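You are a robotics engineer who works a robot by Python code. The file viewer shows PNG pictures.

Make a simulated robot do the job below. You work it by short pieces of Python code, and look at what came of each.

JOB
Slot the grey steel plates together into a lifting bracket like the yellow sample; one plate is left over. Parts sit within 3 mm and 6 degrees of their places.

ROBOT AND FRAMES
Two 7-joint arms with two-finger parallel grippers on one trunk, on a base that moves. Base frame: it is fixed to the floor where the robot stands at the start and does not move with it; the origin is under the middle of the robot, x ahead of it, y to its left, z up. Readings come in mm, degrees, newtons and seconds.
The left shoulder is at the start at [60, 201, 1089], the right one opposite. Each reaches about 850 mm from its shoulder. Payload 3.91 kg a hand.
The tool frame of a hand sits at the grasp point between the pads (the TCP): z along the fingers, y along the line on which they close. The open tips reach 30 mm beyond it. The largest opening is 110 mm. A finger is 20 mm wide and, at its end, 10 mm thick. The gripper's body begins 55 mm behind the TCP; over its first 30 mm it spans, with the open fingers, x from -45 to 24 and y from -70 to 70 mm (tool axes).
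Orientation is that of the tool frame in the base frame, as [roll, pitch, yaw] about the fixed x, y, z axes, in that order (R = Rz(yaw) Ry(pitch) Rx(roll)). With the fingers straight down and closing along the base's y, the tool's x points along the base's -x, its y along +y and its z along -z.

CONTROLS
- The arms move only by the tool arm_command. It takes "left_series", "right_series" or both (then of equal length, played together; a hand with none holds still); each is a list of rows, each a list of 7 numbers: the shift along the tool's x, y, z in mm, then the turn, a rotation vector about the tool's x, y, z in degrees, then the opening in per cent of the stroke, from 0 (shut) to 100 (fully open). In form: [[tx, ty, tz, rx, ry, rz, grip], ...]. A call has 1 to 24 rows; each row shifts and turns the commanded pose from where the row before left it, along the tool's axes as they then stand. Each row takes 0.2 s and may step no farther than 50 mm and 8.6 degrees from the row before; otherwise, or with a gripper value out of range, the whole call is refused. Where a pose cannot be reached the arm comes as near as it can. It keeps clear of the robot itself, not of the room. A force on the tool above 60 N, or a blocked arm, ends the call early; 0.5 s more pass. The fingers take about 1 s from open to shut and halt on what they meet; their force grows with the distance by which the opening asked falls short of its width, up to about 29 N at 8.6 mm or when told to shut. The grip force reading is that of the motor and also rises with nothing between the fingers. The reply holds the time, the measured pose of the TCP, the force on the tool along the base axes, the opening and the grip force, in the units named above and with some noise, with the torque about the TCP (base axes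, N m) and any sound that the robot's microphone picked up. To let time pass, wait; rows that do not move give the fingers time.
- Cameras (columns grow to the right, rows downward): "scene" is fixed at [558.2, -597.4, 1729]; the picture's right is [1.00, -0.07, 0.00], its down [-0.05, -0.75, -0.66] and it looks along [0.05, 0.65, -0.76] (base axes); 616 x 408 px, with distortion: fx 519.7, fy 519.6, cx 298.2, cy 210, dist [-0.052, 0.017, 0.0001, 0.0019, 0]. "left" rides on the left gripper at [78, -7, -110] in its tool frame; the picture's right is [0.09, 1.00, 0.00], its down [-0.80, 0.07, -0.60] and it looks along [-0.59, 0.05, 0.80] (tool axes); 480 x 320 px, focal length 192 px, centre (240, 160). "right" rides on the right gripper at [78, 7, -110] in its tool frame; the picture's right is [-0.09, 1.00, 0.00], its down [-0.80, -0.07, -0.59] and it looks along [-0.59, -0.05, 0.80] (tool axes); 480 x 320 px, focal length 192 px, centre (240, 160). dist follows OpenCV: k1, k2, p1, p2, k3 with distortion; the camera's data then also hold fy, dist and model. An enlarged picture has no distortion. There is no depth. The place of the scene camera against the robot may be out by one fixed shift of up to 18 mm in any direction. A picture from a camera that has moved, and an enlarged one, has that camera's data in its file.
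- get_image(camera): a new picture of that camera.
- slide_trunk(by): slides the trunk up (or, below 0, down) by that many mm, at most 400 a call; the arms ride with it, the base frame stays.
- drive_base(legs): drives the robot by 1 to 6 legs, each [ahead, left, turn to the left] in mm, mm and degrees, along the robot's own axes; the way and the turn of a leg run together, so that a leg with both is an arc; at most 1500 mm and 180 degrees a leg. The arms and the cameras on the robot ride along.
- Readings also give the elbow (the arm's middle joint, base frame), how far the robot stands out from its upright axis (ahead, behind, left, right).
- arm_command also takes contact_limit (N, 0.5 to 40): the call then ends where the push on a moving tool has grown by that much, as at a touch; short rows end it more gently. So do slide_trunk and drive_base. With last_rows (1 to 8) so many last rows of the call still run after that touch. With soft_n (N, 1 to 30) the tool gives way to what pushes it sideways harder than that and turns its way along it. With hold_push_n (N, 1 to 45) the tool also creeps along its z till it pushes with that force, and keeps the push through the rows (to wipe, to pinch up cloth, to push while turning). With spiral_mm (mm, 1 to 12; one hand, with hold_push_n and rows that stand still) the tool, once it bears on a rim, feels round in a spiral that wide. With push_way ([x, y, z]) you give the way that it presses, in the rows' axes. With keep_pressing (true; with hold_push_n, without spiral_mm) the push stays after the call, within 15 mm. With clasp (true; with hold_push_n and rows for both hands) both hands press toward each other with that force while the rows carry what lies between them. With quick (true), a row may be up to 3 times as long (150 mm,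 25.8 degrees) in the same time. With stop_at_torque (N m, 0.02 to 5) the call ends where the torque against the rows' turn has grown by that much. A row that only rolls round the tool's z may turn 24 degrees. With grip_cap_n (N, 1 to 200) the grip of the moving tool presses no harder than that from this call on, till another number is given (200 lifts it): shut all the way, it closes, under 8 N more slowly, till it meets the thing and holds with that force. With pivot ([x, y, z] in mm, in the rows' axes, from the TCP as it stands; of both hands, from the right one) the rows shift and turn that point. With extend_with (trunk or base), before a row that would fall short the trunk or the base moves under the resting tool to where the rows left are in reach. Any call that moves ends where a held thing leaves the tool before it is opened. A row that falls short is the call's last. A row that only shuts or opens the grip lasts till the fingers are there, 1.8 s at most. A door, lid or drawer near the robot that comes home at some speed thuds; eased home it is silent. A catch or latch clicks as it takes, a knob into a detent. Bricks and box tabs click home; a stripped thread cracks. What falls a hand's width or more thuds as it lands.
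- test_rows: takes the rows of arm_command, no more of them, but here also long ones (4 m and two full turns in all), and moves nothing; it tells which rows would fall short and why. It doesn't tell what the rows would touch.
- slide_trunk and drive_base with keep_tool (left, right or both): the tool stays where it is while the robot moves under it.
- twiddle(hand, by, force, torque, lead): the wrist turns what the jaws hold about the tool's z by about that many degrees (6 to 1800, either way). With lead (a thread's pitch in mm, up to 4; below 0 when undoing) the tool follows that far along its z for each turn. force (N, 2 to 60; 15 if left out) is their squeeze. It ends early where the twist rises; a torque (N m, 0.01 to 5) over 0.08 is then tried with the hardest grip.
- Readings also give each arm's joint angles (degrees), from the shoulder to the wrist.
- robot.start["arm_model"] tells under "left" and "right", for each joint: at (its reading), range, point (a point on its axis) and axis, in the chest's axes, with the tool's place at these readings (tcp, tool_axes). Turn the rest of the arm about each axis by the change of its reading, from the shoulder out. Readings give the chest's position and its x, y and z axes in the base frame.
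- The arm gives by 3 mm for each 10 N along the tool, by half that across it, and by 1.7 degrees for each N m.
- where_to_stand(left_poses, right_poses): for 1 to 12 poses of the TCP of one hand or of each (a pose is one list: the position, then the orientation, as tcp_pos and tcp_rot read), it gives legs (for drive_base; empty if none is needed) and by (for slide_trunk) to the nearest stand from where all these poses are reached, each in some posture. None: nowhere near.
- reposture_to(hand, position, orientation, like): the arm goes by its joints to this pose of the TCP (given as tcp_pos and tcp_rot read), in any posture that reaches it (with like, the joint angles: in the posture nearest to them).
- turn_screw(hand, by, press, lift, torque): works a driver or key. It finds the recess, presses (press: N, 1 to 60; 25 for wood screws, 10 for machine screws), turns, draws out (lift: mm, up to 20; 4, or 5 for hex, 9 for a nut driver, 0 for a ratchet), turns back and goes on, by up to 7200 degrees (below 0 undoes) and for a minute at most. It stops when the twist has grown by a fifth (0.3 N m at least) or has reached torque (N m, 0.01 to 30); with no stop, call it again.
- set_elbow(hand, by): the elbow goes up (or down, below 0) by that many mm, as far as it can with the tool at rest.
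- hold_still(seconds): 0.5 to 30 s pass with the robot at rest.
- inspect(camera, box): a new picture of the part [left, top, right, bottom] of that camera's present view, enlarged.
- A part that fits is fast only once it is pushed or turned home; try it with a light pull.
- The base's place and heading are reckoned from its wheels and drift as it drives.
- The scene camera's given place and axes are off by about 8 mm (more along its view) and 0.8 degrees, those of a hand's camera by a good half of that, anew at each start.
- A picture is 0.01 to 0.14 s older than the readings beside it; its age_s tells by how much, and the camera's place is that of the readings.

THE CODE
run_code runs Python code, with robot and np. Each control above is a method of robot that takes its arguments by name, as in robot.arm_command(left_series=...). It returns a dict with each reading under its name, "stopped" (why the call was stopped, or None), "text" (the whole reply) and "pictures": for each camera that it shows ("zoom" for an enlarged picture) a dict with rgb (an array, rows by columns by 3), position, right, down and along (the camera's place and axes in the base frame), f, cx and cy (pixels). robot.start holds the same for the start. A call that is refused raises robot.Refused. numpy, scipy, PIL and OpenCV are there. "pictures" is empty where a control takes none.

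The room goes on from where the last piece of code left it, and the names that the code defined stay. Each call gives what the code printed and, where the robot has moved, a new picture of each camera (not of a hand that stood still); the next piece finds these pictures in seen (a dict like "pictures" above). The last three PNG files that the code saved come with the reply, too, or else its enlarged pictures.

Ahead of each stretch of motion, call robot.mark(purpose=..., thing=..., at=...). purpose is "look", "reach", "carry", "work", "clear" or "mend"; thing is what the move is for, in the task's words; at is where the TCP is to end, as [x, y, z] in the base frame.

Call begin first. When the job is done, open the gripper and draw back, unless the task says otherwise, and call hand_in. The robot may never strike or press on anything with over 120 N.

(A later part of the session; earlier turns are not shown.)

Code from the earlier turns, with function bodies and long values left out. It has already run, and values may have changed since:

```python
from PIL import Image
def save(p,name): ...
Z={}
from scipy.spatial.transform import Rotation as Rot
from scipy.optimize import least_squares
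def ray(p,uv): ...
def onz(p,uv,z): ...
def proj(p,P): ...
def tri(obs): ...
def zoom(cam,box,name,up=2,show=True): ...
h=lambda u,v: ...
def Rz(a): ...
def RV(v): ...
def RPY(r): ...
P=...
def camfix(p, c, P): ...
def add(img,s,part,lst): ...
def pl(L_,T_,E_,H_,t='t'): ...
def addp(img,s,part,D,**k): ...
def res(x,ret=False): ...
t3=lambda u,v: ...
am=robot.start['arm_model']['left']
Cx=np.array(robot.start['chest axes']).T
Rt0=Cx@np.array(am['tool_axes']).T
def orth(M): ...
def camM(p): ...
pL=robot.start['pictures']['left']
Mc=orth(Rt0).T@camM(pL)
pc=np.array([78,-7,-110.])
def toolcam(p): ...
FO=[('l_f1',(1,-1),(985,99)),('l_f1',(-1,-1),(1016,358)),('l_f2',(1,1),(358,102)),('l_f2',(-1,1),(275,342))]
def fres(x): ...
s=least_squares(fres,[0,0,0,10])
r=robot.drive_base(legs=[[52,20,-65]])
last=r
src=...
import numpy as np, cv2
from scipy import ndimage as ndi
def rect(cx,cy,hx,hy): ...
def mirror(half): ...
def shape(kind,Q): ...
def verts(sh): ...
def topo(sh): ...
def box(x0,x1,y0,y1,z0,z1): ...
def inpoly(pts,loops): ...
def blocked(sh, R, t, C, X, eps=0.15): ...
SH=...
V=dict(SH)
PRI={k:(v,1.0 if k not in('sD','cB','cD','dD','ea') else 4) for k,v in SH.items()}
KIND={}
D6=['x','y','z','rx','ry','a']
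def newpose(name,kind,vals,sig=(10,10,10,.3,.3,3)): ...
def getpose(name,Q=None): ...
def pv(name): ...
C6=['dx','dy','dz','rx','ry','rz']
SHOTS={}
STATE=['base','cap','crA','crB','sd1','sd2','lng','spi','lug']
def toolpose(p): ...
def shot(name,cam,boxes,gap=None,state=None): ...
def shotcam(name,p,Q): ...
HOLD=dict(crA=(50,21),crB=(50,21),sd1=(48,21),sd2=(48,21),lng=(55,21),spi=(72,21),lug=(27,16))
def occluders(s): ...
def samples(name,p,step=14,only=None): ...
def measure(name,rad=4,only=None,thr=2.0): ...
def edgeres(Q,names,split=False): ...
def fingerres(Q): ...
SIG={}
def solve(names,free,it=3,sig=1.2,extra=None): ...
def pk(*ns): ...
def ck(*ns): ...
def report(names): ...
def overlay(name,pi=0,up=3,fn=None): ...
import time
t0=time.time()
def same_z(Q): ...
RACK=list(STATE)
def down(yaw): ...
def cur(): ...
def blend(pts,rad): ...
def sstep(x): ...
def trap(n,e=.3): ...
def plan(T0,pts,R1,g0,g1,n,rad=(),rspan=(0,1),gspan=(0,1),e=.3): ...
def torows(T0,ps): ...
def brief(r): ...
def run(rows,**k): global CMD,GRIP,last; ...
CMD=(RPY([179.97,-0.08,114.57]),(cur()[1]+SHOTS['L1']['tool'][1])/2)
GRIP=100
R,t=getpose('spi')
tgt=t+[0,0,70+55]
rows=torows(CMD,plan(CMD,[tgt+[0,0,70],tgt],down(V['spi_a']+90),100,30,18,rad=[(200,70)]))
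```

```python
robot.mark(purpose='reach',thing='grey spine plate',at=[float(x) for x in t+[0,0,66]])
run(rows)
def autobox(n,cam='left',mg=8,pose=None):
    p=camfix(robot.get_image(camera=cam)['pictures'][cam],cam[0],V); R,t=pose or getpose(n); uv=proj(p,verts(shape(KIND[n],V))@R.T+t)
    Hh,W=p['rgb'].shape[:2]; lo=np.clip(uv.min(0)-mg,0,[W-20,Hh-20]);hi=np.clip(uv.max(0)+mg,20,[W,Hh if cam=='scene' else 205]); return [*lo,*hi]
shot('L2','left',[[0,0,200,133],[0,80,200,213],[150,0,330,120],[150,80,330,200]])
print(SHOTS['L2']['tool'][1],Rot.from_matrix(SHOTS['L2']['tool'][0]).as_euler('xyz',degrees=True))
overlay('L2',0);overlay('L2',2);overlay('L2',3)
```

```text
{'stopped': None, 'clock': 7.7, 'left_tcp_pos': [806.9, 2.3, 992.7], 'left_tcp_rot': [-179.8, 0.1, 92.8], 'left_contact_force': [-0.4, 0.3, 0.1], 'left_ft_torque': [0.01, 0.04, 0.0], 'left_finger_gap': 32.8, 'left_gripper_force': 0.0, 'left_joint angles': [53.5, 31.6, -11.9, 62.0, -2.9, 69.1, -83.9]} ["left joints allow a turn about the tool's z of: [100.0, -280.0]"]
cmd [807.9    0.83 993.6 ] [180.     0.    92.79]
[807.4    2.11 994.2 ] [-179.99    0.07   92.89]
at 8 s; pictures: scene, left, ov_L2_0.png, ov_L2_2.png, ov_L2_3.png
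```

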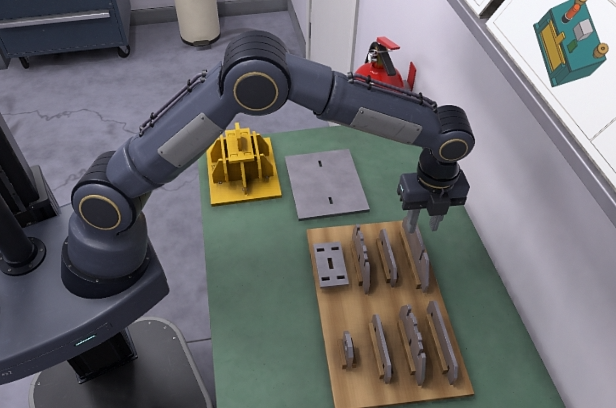

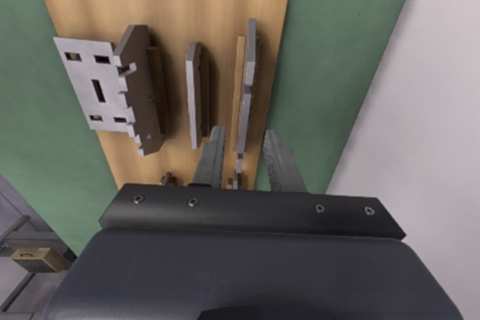

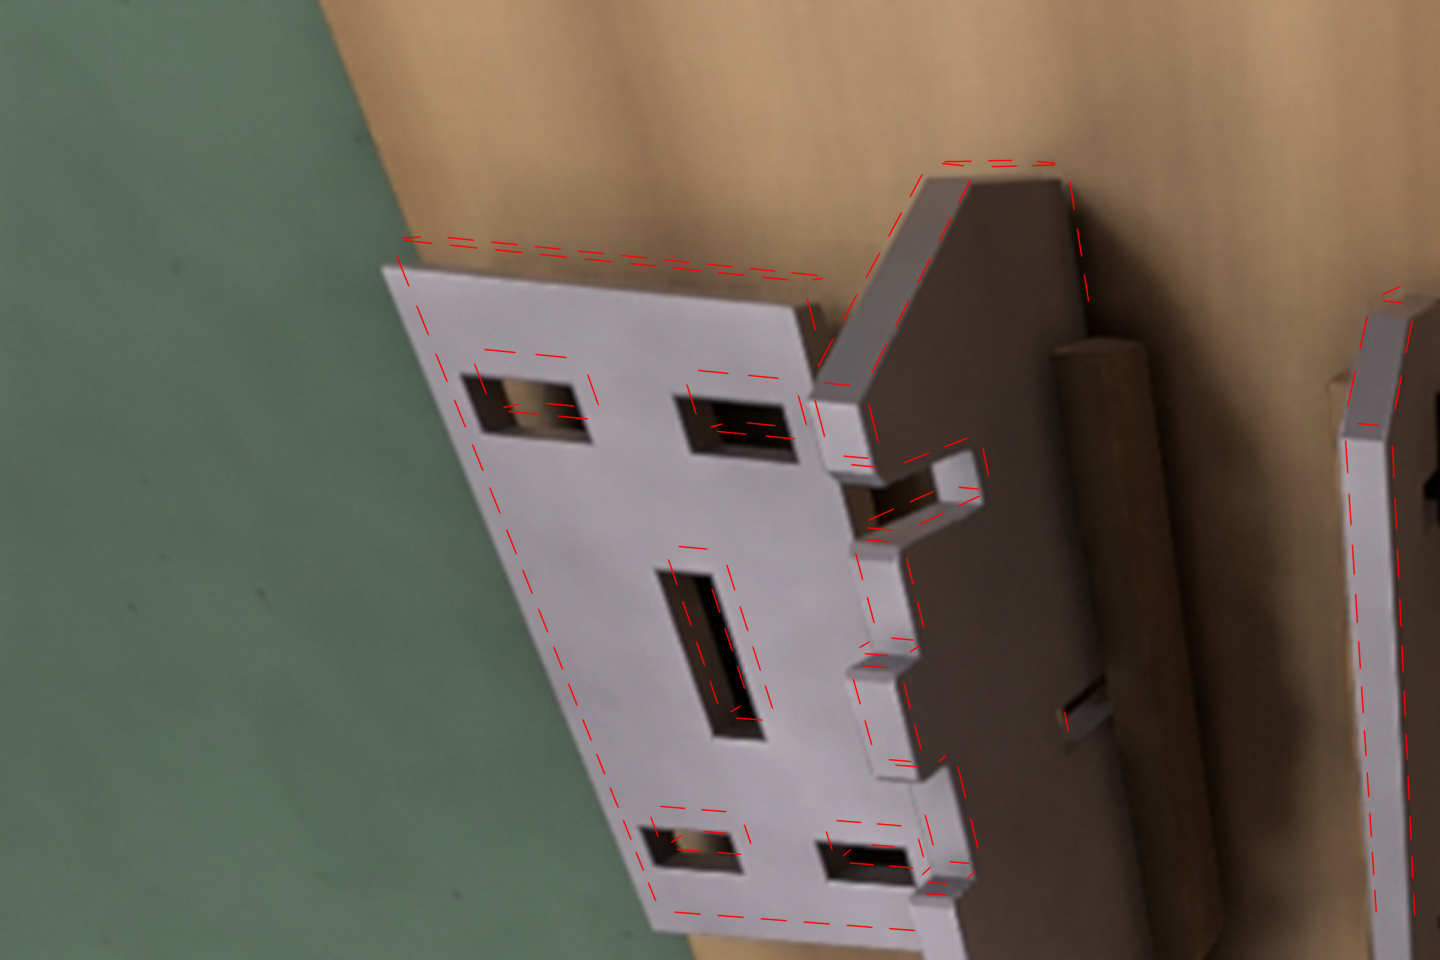

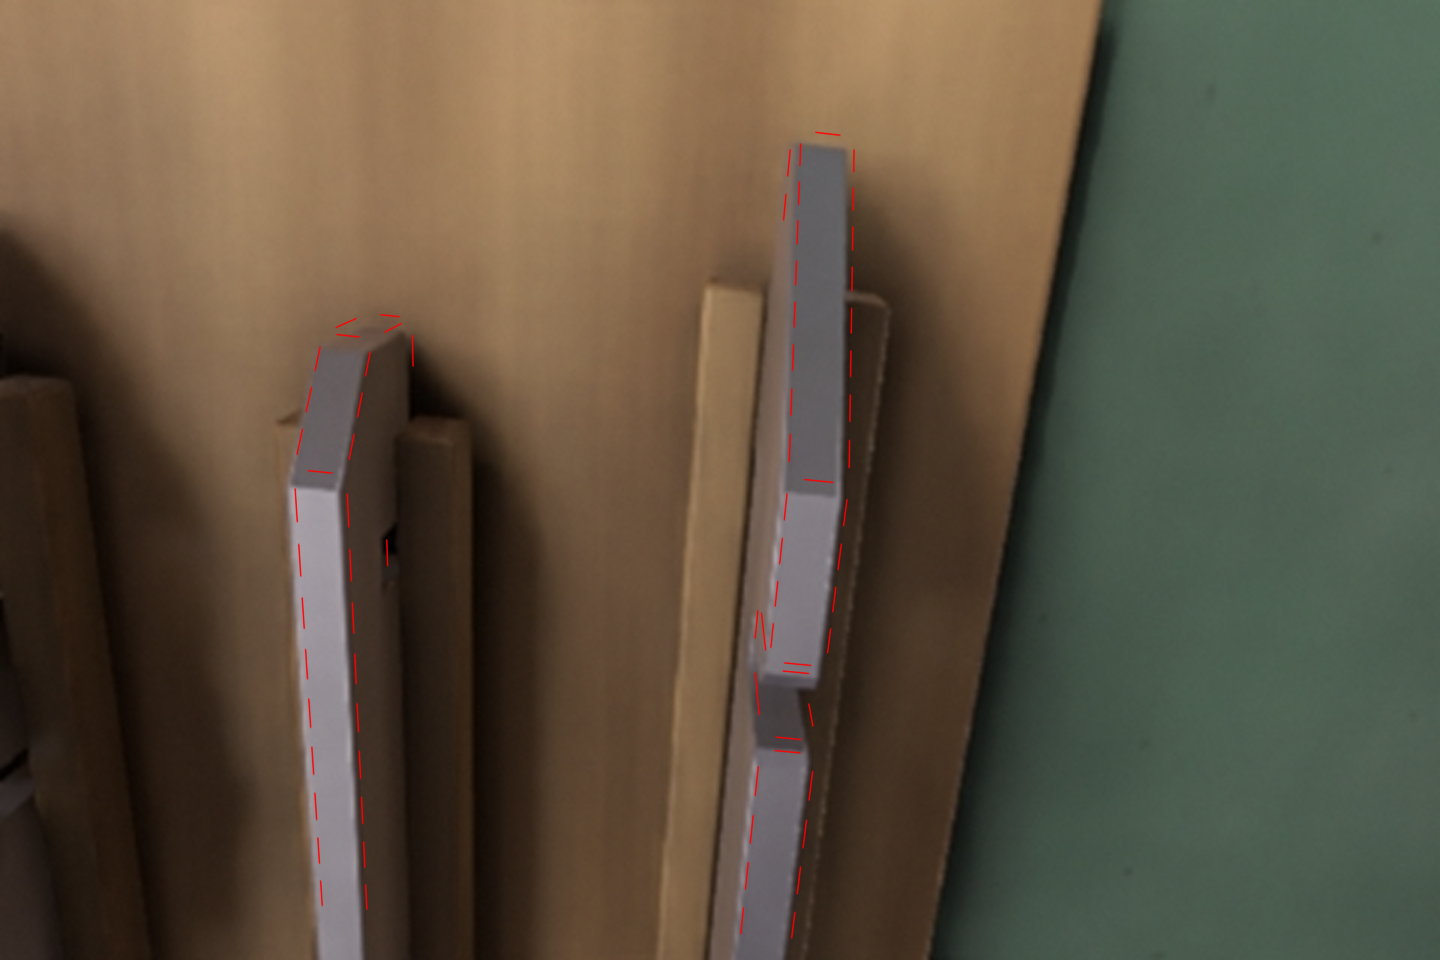

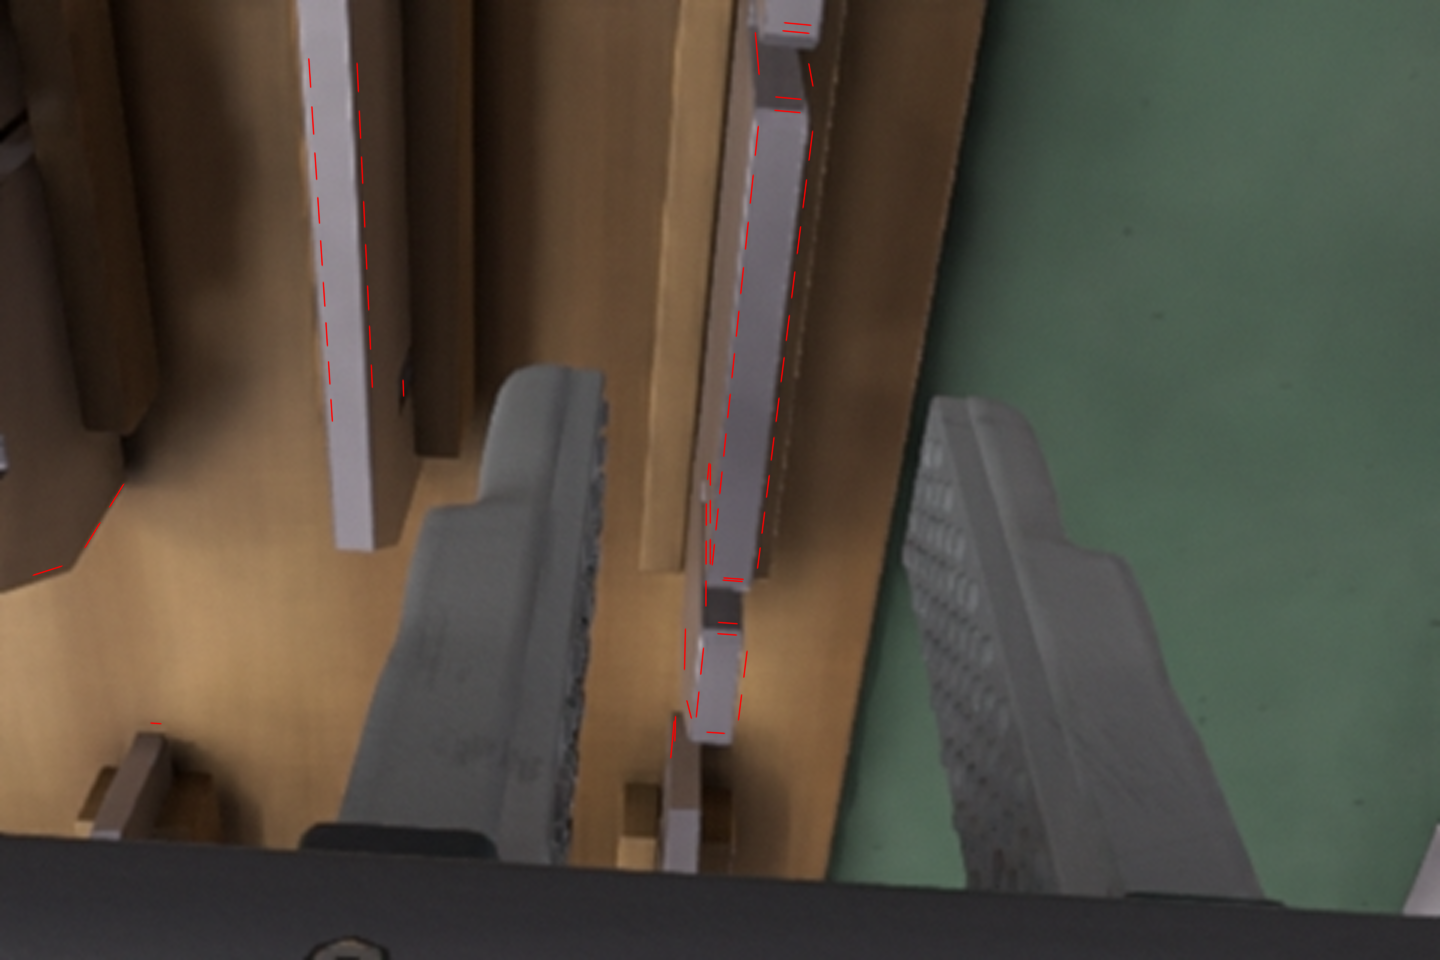

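```python
def lock(name,rads=(12,8,5,3,2.5),only=None):
    old={k:PRI[k] for k in ck(name)}
    for k in old: PRI[k]=(0,5 if k[-2]=='d' else 1)
    for rad in rads: measure(name,rad,only); solve([name],ck(name))
    PRI.update(old)
for n in ('L1','L2'):
    for k in C6: PRI[n+'_'+k]=(0,.6 if k[0]=='d' else .1)
lock('L2');report(['L2'])
ALL=['S0','L1','L2']
for i in range(2):
    solve(ALL,list(SH)+pk(*RACK)+ck('s','l','L1','L2')+['fw'],extra=same_z,it=5)
    for n in ALL: measure(n,2.5)
report(ALL)
for n in RACK: print(n,pv(n))
print({k:(round(V[k],2),round(float(SIG[k]),2)) for k in ck('s','l')+pk('spi')}); print(fingerres(V))
print({k:round(V[k],2) for k in SH})
def truetool(name,Q=None):
    Q=Q or V;R,t=SHOTS[name]['tool']; return RV([Q[name+'_'+k] for k in C6[3:]])@R,t+[Q[name+'_'+k] for k in C6[:3]]
def eul(R): return Rot.from_matrix(R).as_euler('xyz',degrees=True)
R,t=truetool('L2');print(t,eul(R)); Rs,ts=getpose('spi');print('spine in tool',R.T@(ts-t),eul(R.T@Rs))
overlay('L2',0);overlay('L2',3)
```

```text
L2 cap:119/0.47 crA:104/0.50 sd1:100/0.19 spi:81/0.50 sd2:1/1.83 lng:1/0.45 [-0.07  0.52 -0.13  0.78 -0.53 -0.23]
S0 base:124/0.10 cap:77/0.08 crA:156/0.17 sd1:99/0.15 spi:75/0.20 crB:162/0.17 sd2:116/0.12 lug:28/0.14 lng:64/0.14 []
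L1 crB:75/0.39 sd2:45/0.43 lng:50/0.20 spi:3/0.67 lug:19/0.16 [-0.24 -0.21  0.13  0.01  0.    0.  ]
L2 cap:122/0.11 crA:105/0.34 sd1:101/0.17 sd2:2/0.56 spi:86/0.31 lng:2/0.93 [ 0.3   0.23 -0.15  0.01 -0.01  0.02]
base [652.41 234.6  857.51   0.     0.     5.88]
cap [637.69  -8.2  867.99   0.    -0.     2.7 ]
crA [697.62  -5.37 859.9   -0.     0.02   2.72]
crB [ 761.61 -192.73  859.89   -0.     -0.01    2.73]
sd1 [752.58  -2.81 859.89  -0.    -0.02   2.67]
sd2 [ 706.61 -195.24  859.9     0.     -0.01    2.65]
lng [ 816.53 -190.27  859.89   -0.     -0.02    2.7 ]
spi [807.66  -0.2  868.74  -0.    -0.02   2.66]
lug [ 646.57 -198.01  867.09    0.     -0.      2.74]
{'s_dx': (-22.5, 1.65), 's_dy': (0.21, 1.79), 's_dz': (-1.13, 1.2), 's_rx': (-0.26, 0.09), 's_ry': (-0.21, 0.1), 's_rz': (-0.01, 0.11), 'l_dx': (-4.79, 0.39), 'l_dy': (-0.57, 0.37), 'l_dz': (-3.33, 0.44), 'l_rx': (0.32, 0.12), 'l_ry': (0.21, 0.11), 'l_rz': (0.19, 0.1), 'spi_x': (807.66, 0.58), 'spi_y': (-0.2, 0.59), 'spi_z': (868.74, 0.75), 'spi_rx': (-0.0, 0.02), 'spi_ry': (-0.02, 0.09), 'spi_a': (2.66, 0.14)}
[ 0.2  -0.05 -0.29 -0.15  0.    0.06 -0.03  0.25]
{'bl': 100.02, 'bw': 79.97, 'bt': 10.01, 'bs': 60.0, 'bsl': 10.51, 'bsw': 3.55, 't': 5.96, 'sL': 85.0, 'sT': 57.03, 'H': 70.0, 'sE': 24.66, 'a': 35.04, 'cL': 69.95, 'cT': 50.0, 'cE': 29.97, 'b': 37.98, 'dL': 60.01, 'dT': 48.07, 'dH': 49.98, 'dE': 29.99, 'eL': 74.96, 'eT': 63.25, 'ea': 50.3, 'kl': 51.86, 'kw': 27.84, 'kt': 7.98, 'c': 15.0, 'hl': 7.78, 'hw': 3.96, 'ml': 13.45, 'mw': 4.3, 'lt': 7.98, 'lL': 25.0, 'lT': 12.04, 'lH': 52.24, 'lE': 39.09, 'ch': 1.09, 'sw': 3.44, 'tl': 10.0, 'td': 9.5, 'sD': 34.31, 'cB': 35.49, 'cD': 44.68, 'dD': 25.18, 'ul': 6.91, 'uh': 7.62, 'll': 13.0, 'ld': 7.0}
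[807.7    2.35 994.04] [180.     0.06  92.91]
spine in tool [ -2.41  -0.17 125.31] [-179.94    0.02   90.24]
at 8 s; pictures: ov_L2_0.png, ov_L2_3.png
```

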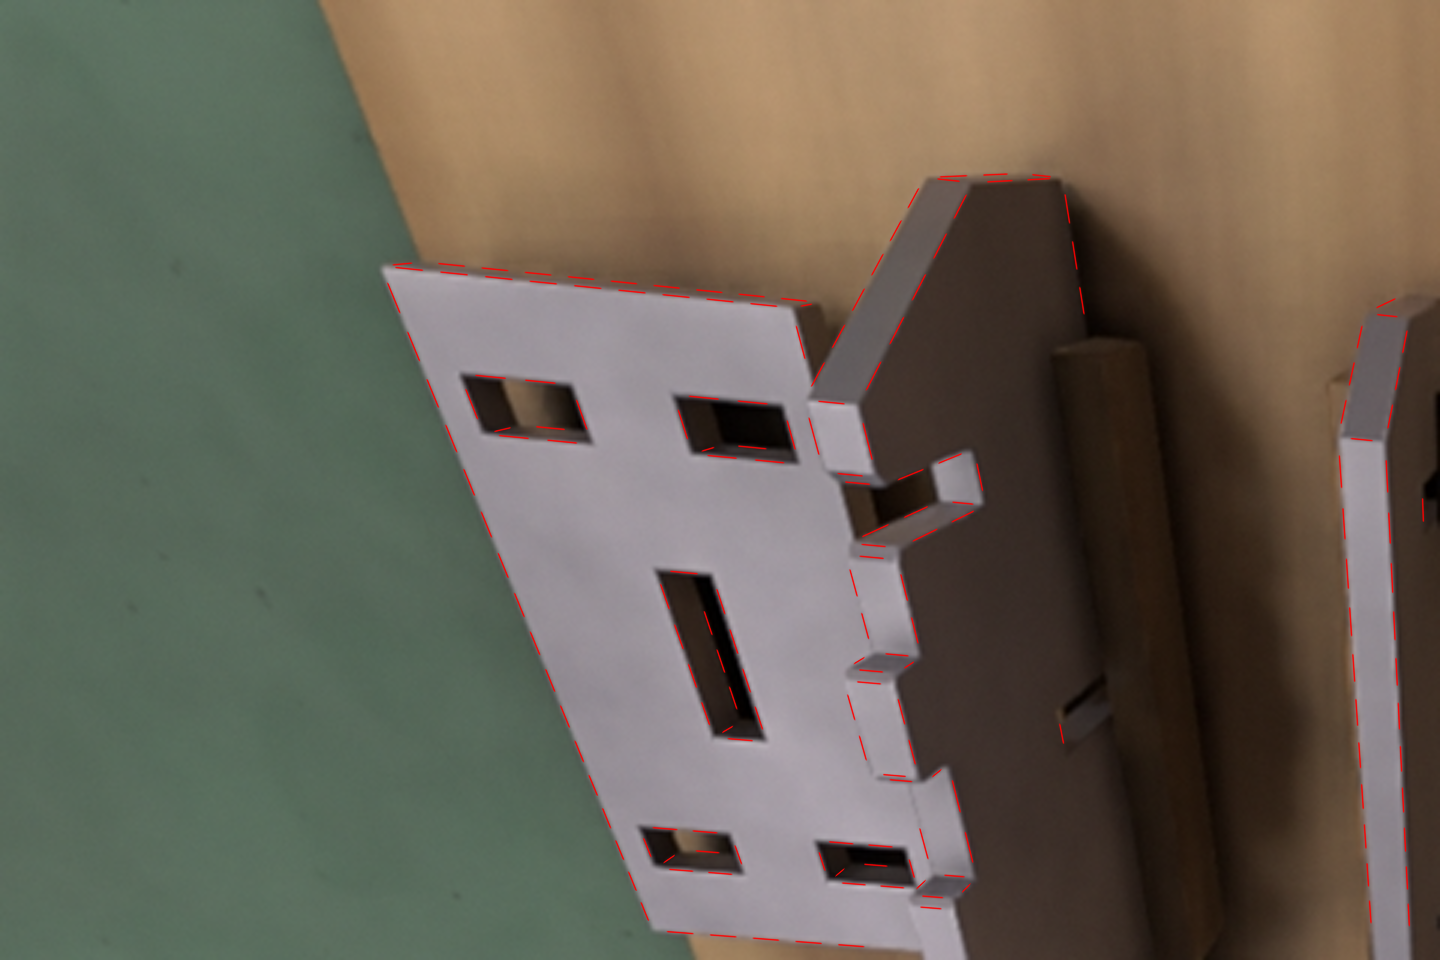

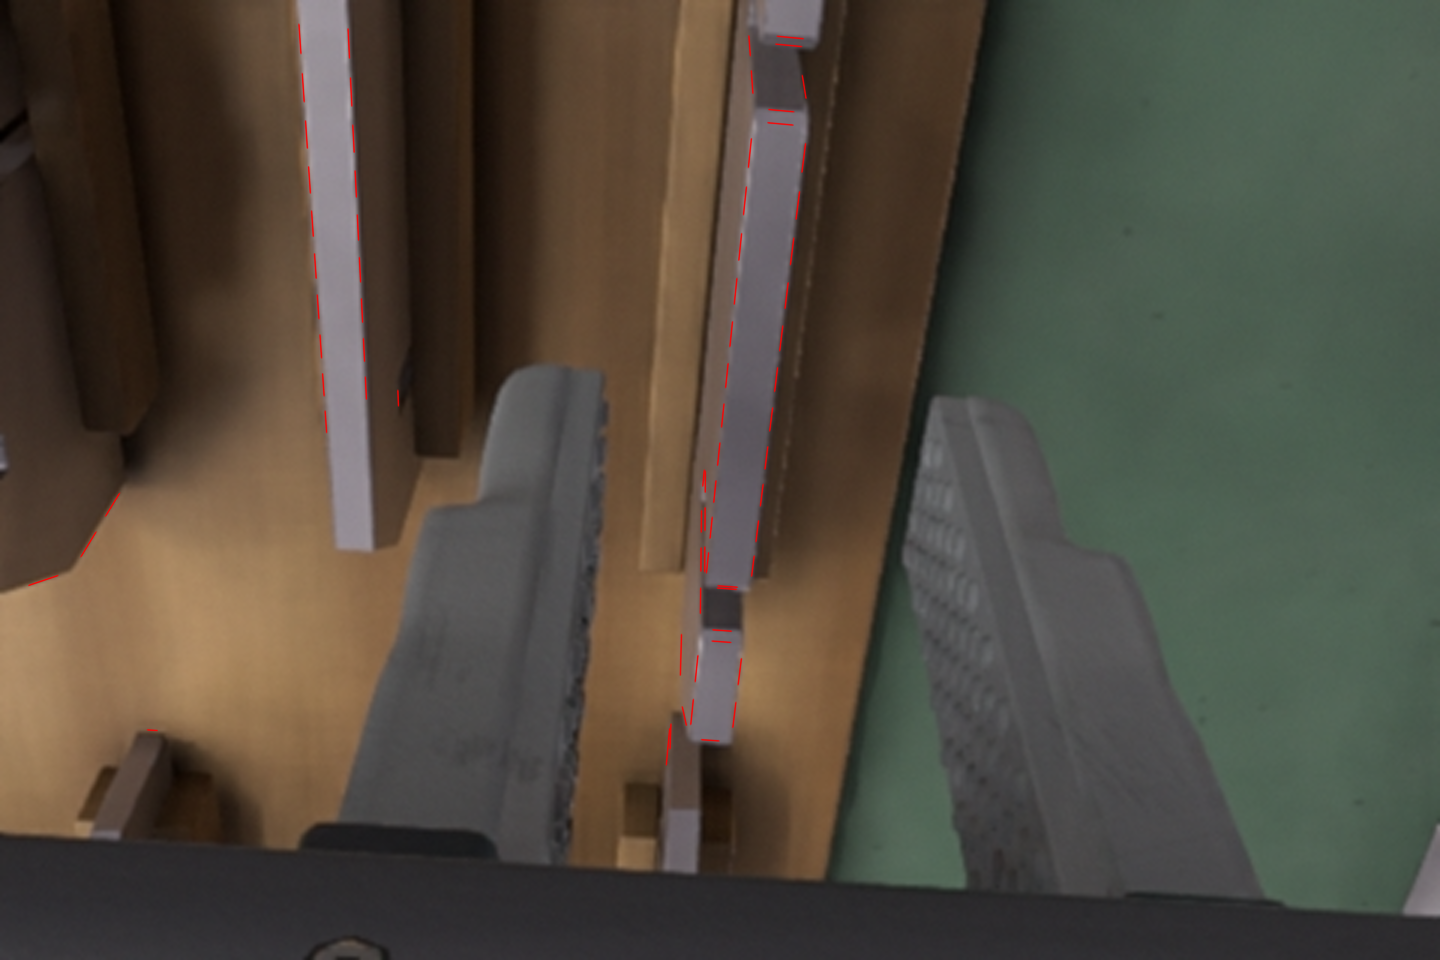

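```python
def rel(name,Rw,tw):
    # commanded pose that takes the true tool of this shot to the wanted pose
    R,t=truetool(name); return Rw@R.T@CMD[0],CMD[1]+tw-t
Rs,ts=getpose('spi');Rg,tg=rel('L2',down(V['spi_a']+90),ts+[0,0,66])
rows=torows(CMD,plan(CMD,[tg],Rg,30,16,5))+[[0,0,0,0,0,0,0]]
run(rows)
def lshot(name,boxes,**k):
    shot(name,'left',boxes,**k)
    for j in C6: PRI[name+'_'+j]=(0,.6 if j[0]=='d' else .1)
    SHOTS[name]['cmd']=CMD;SHOTS[name]['read']=cur()
    print(name,SHOTS[name]['tool'][1],eul(SHOTS[name]['tool'][0]))
lshot('L3',[[0,0,210,140],[0,70,210,210],[190,0,310,80],[185,60,305,140],[180,120,300,200]])
overlay('L3',0);overlay('L3',2);overlay('L3',3)
```

```text
{'stopped': None, 'clock': 9.8, 'left_tcp_pos': [807.0, -1.1, 934.7], 'left_tcp_rot': [180.0, -0.1, 92.8], 'left_contact_force': [-0.8, -0.2, 0.1], 'left_ft_torque': [0.0, 0.05, -0.05], 'left_finger_gap': 5.7, 'left_gripper_force': 28.9, 'left_joint angles': [54.5, 36.2, -11.6, 65.1, -2.6, 61.2, -83.8]} ["left joints allow a turn about the tool's z of: [100.0, -280.0]"]
cmd [807.86  -1.72 934.29] [-180.     -0.06   92.55]
L3 [808.55  -1.52 934.57] [179.96  -0.03  92.71]
at 10 s; pictures: scene, left, ov_L3_0.png, ov_L3_2.png, ov_L3_3.png
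```

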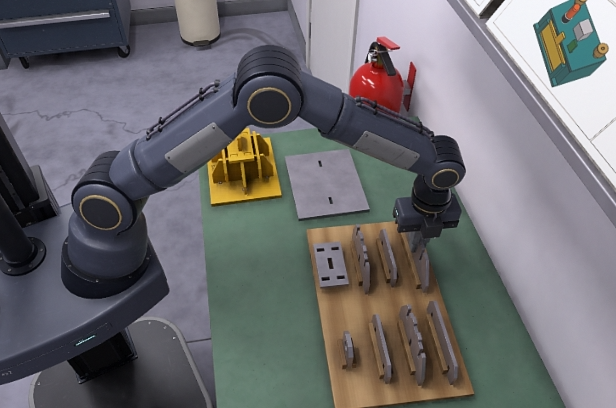

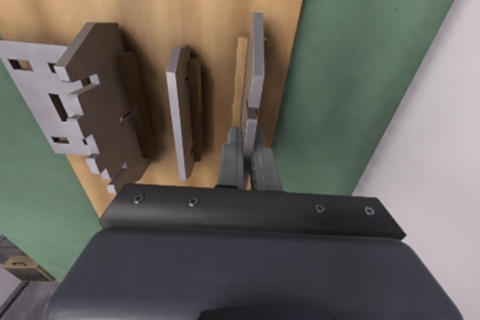

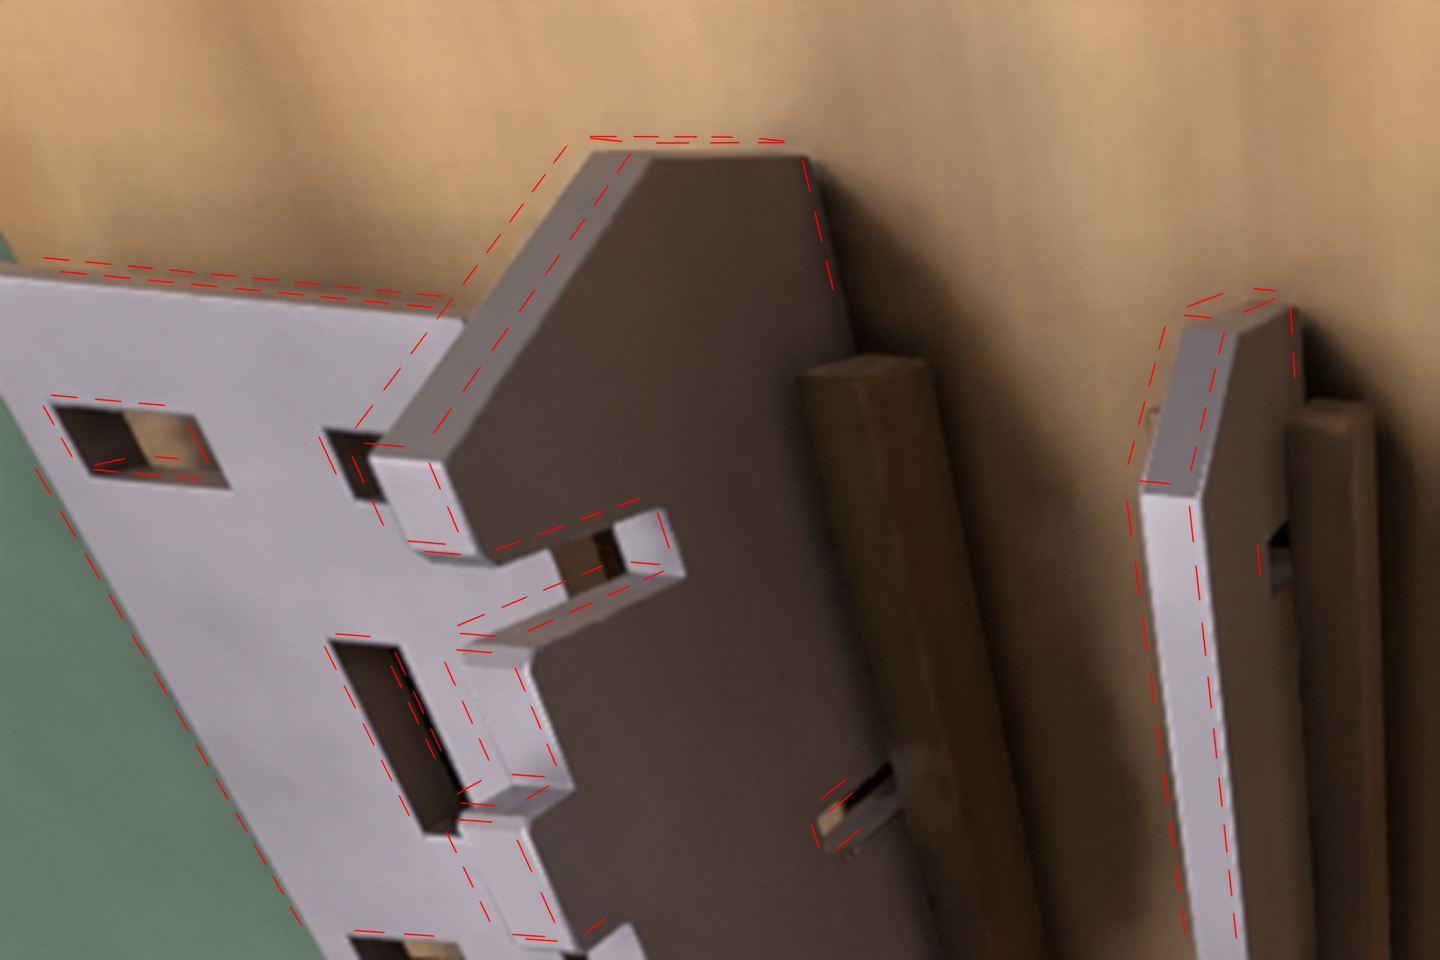

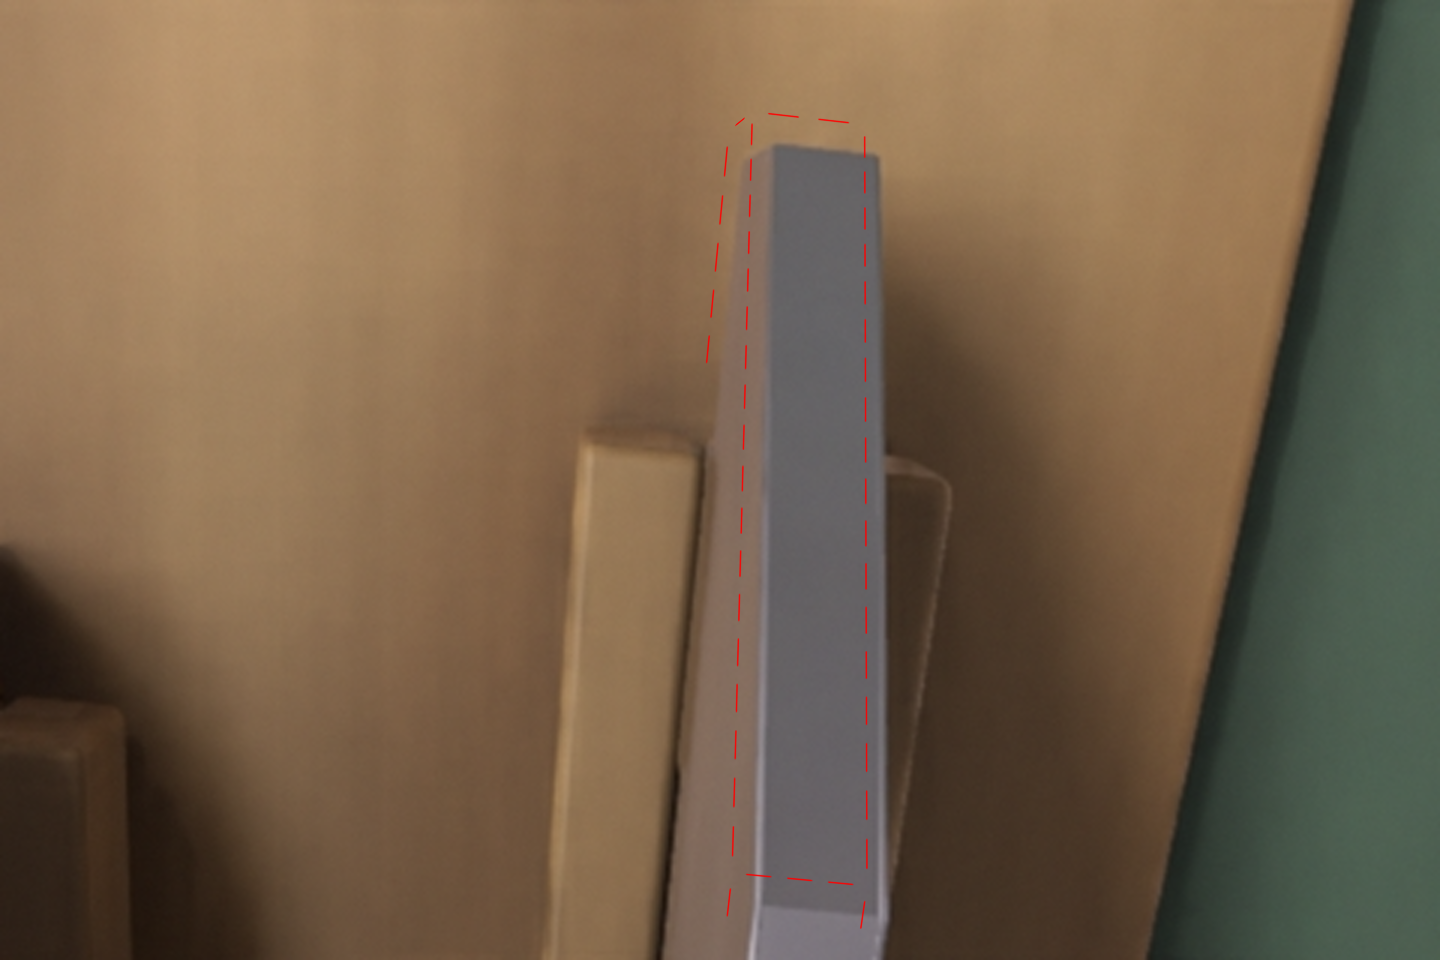

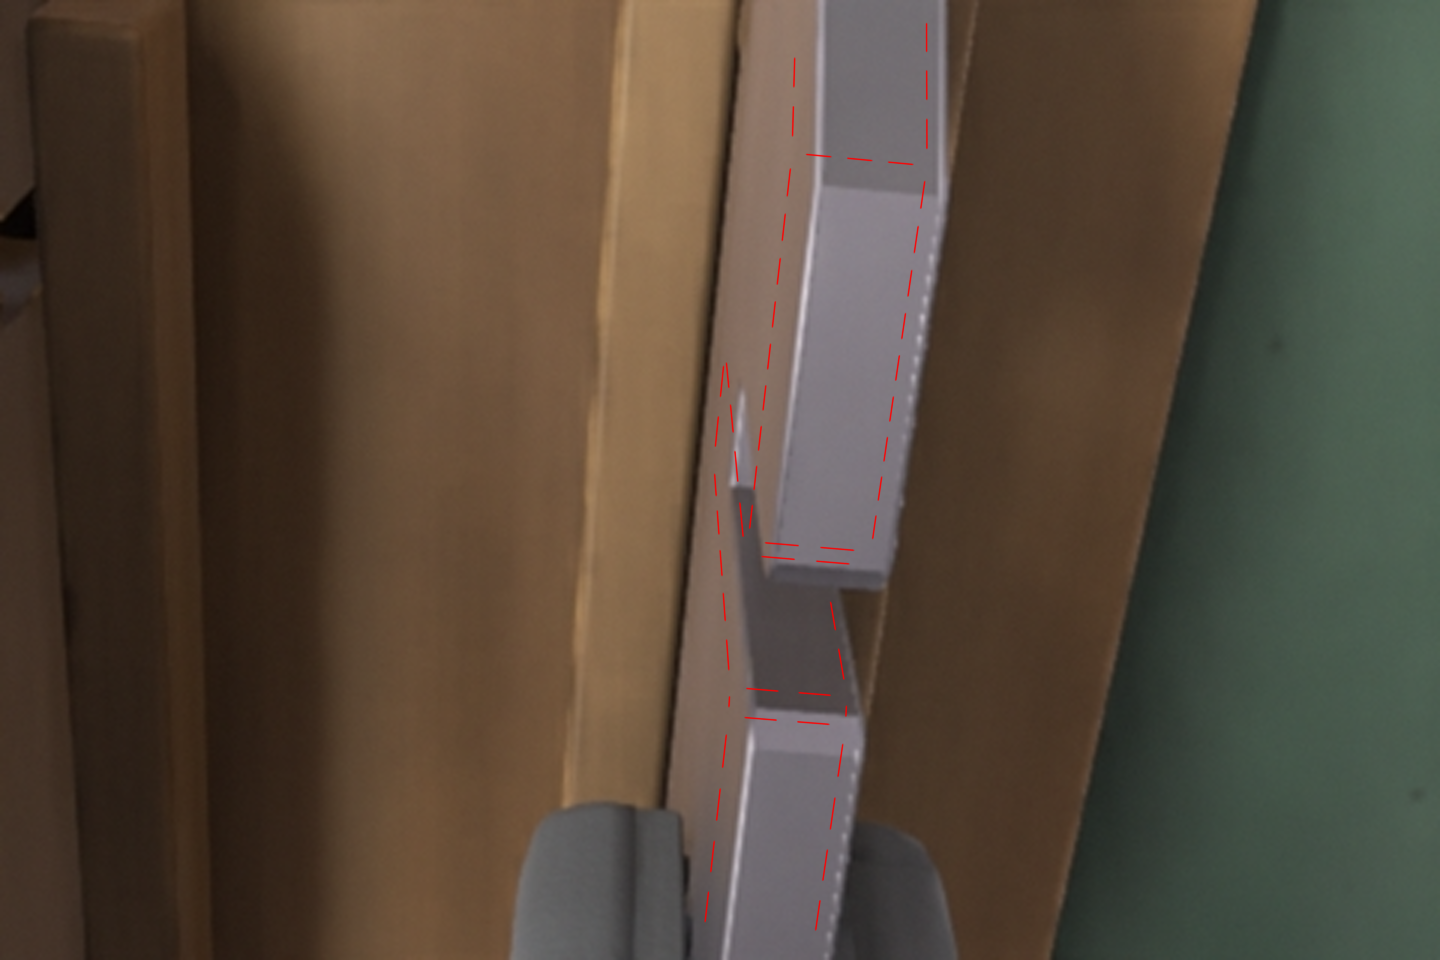

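```python
V['ch']=1.5;PRI['ch']=(1.5,.05);V['uh']=7.8
RH=down(90).T
_gp=getpose
def getpose(name,Q=None):
    Q=Q or V
    if '@' in name:
        hn,sn=name.split('@'); R,t=truetool(sn,Q); Rh,th=_gp(hn,Q); return R@RH@Rh,t+R@RH@th
    return _gp(name,Q)
def held(hn,sn): KIND[hn+'@'+sn]=KIND[hn]; return hn+'@'+sn
newpose('hspi','spi',(0,0,-66,0,0,0),(.05,2,2,.2,.05,.05))
STATE.remove('spi')
SHOTS['L3']['state']=STATE+[held('hspi','L3')]
shot('S3','scene',[[370,215,470,295]],state=['hspi@L3'])
lock('L3',only=STATE)
for rad in(8,5,3): measure('L3',rad);measure('S3',min(rad,4)); solve(['L3','S3'],pk('hspi')+ck('L3'))
ALL+=['L3','S3'];HV=['hspi']
def lefts(): return [n for n in ALL if n[0]=='L']
def full(k=2,extra=same_z):
    for i in range(k):
        for n in ALL: measure(n,2.5)
        solve(ALL,list(SH)+pk(*RACK,*HV)+ck('s','l',*lefts())+['fw'],extra=extra,it=4)
t0=time.time();full(3);print(time.time()-t0)
report(ALL)
for n in RACK+HV: print(n,pv(n),np.array([SIG[k] for k in pk(n)]))
print({k:(round(V[k],2),round(float(SIG[k]),2)) for k in ck('s','l')}); print(fingerres(V))
print({k:round(V[k],2) for k in SH})
R,t=getpose('hspi@L3');print(t,eul(R));R,t=truetool('L3');print(t,eul(R))
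overlay('L3',0);overlay('L3',3);overlay('S3',0,2)
```

```text
3.5624635219573975
S0 base:124/0.10 cap:77/0.12 crA:158/0.18 sd1:99/0.16 spi:75/0.20 crB:161/0.20 sd2:116/0.14 lug:28/0.14 lng:64/0.14 []
L1 crB:71/0.34 sd2:45/0.43 lng:51/0.23 spi:3/0.44 lug:19/0.15 [-0.07 -0.42  0.05 -0.02  0.02 -0.05]
L2 cap:121/0.12 crA:105/0.27 sd1:100/0.20 sd2:2/0.63 spi:84/0.28 lng:2/0.63 [ 0.76 -0.18 -0.13 -0.01 -0.   -0.03]
L3 cap:109/0.12 crA:131/0.32 sd1:86/0.13 hspi@L3:115/0.11 [-0.63  0.63  0.05  0.04 -0.03  0.04]
S3 hspi@L3:42/0.28 []
base [652.92 234.06 857.76   0.     0.     5.84] [0.66 1.32 1.71 0.02 0.02 0.12]
cap [638.11  -8.64 868.1    0.    -0.     2.67] [0.42 0.5  0.61 0.02 0.02 0.12]
crA [697.97  -5.86 859.99  -0.     0.02   2.68] [0.4  0.46 0.58 0.02 0.08 0.1 ]
crB [ 761.79 -193.21  859.98   -0.     -0.01    2.7 ] [0.46 0.5  0.58 0.02 0.08 0.11]
sd1 [752.93  -3.33 859.98  -0.    -0.03   2.63] [0.4  0.46 0.58 0.02 0.09 0.1 ]
sd2 [ 706.82 -195.72  859.99   -0.     -0.01    2.62] [0.46 0.51 0.58 0.02 0.09 0.12]
lng [ 816.68 -190.79  859.98   -0.     -0.02    2.66] [0.47 0.54 0.58 0.02 0.1  0.13]
spi [807.95  -0.77 868.88  -0.    -0.02   2.63] [0.41 0.46 0.62 0.02 0.09 0.1 ]
lug [ 646.85 -198.39  866.98    0.     -0.      2.7 ] [0.51 0.55 1.01 0.02 0.1  0.34]
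hspi [  0.02   0.13 -65.78   0.01   0.01  -0.01] [0.05 0.28 0.49 0.14 0.05 0.05]
{'s_dx': (-22.36, 1.44), 's_dy': (1.22, 1.69), 's_dz': (-1.1, 1.06), 's_rx': (-0.22, 0.09), 's_ry': (-0.19, 0.08), 's_rz': (0.01, 0.08), 'l_dx': (-5.15, 0.2), 'l_dy': (-0.69, 0.3), 'l_dz': (-3.38, 0.43), 'l_rx': (0.28, 0.09), 'l_ry': (0.28, 0.07), 'l_rz': (0.18, 0.06)}
[ 0.82 -0.06  0.24 -0.15  0.48  0.13  0.36  0.29]
{'bl': 100.03, 'bw': 79.96, 'bt': 10.01, 'bs': 60.0, 'bsl': 10.51, 'bsw': 3.55, 't': 5.93, 'sL': 85.0, 'sT': 57.12, 'H': 70.01, 'sE': 24.74, 'a': 35.04, 'cL': 69.95, 'cT': 50.03, 'cE': 29.83, 'b': 38.02, 'dL': 60.0, 'dT': 48.1, 'dH': 49.98, 'dE': 29.95, 'eL': 74.96, 'eT': 63.23, 'ea': 50.3, 'kl': 51.86, 'kw': 27.78, 'kt': 7.96, 'c': 15.0, 'hl': 7.77, 'hw': 3.98, 'ml': 13.55, 'mw': 4.29, 'lt': 7.98, 'lL': 24.99, 'lT': 12.04, 'lH': 52.18, 'lE': 39.08, 'ch': 1.46, 'sw': 3.44, 'tl': 10.0, 'td': 9.5, 'sD': 34.36, 'cB': 35.6, 'cD': 44.96, 'dD': 25.1, 'ul': 6.95, 'uh': 7.62, 'll': 13.0, 'ld': 7.0}
[808.01  -0.68 868.84] [ 0.08 -0.06  2.74]
[807.93  -0.89 934.62] [179.93  -0.07  92.75]
at 10 s; pictures: ov_L3_0.png, ov_L3_3.png, ov_S3_0.png
```

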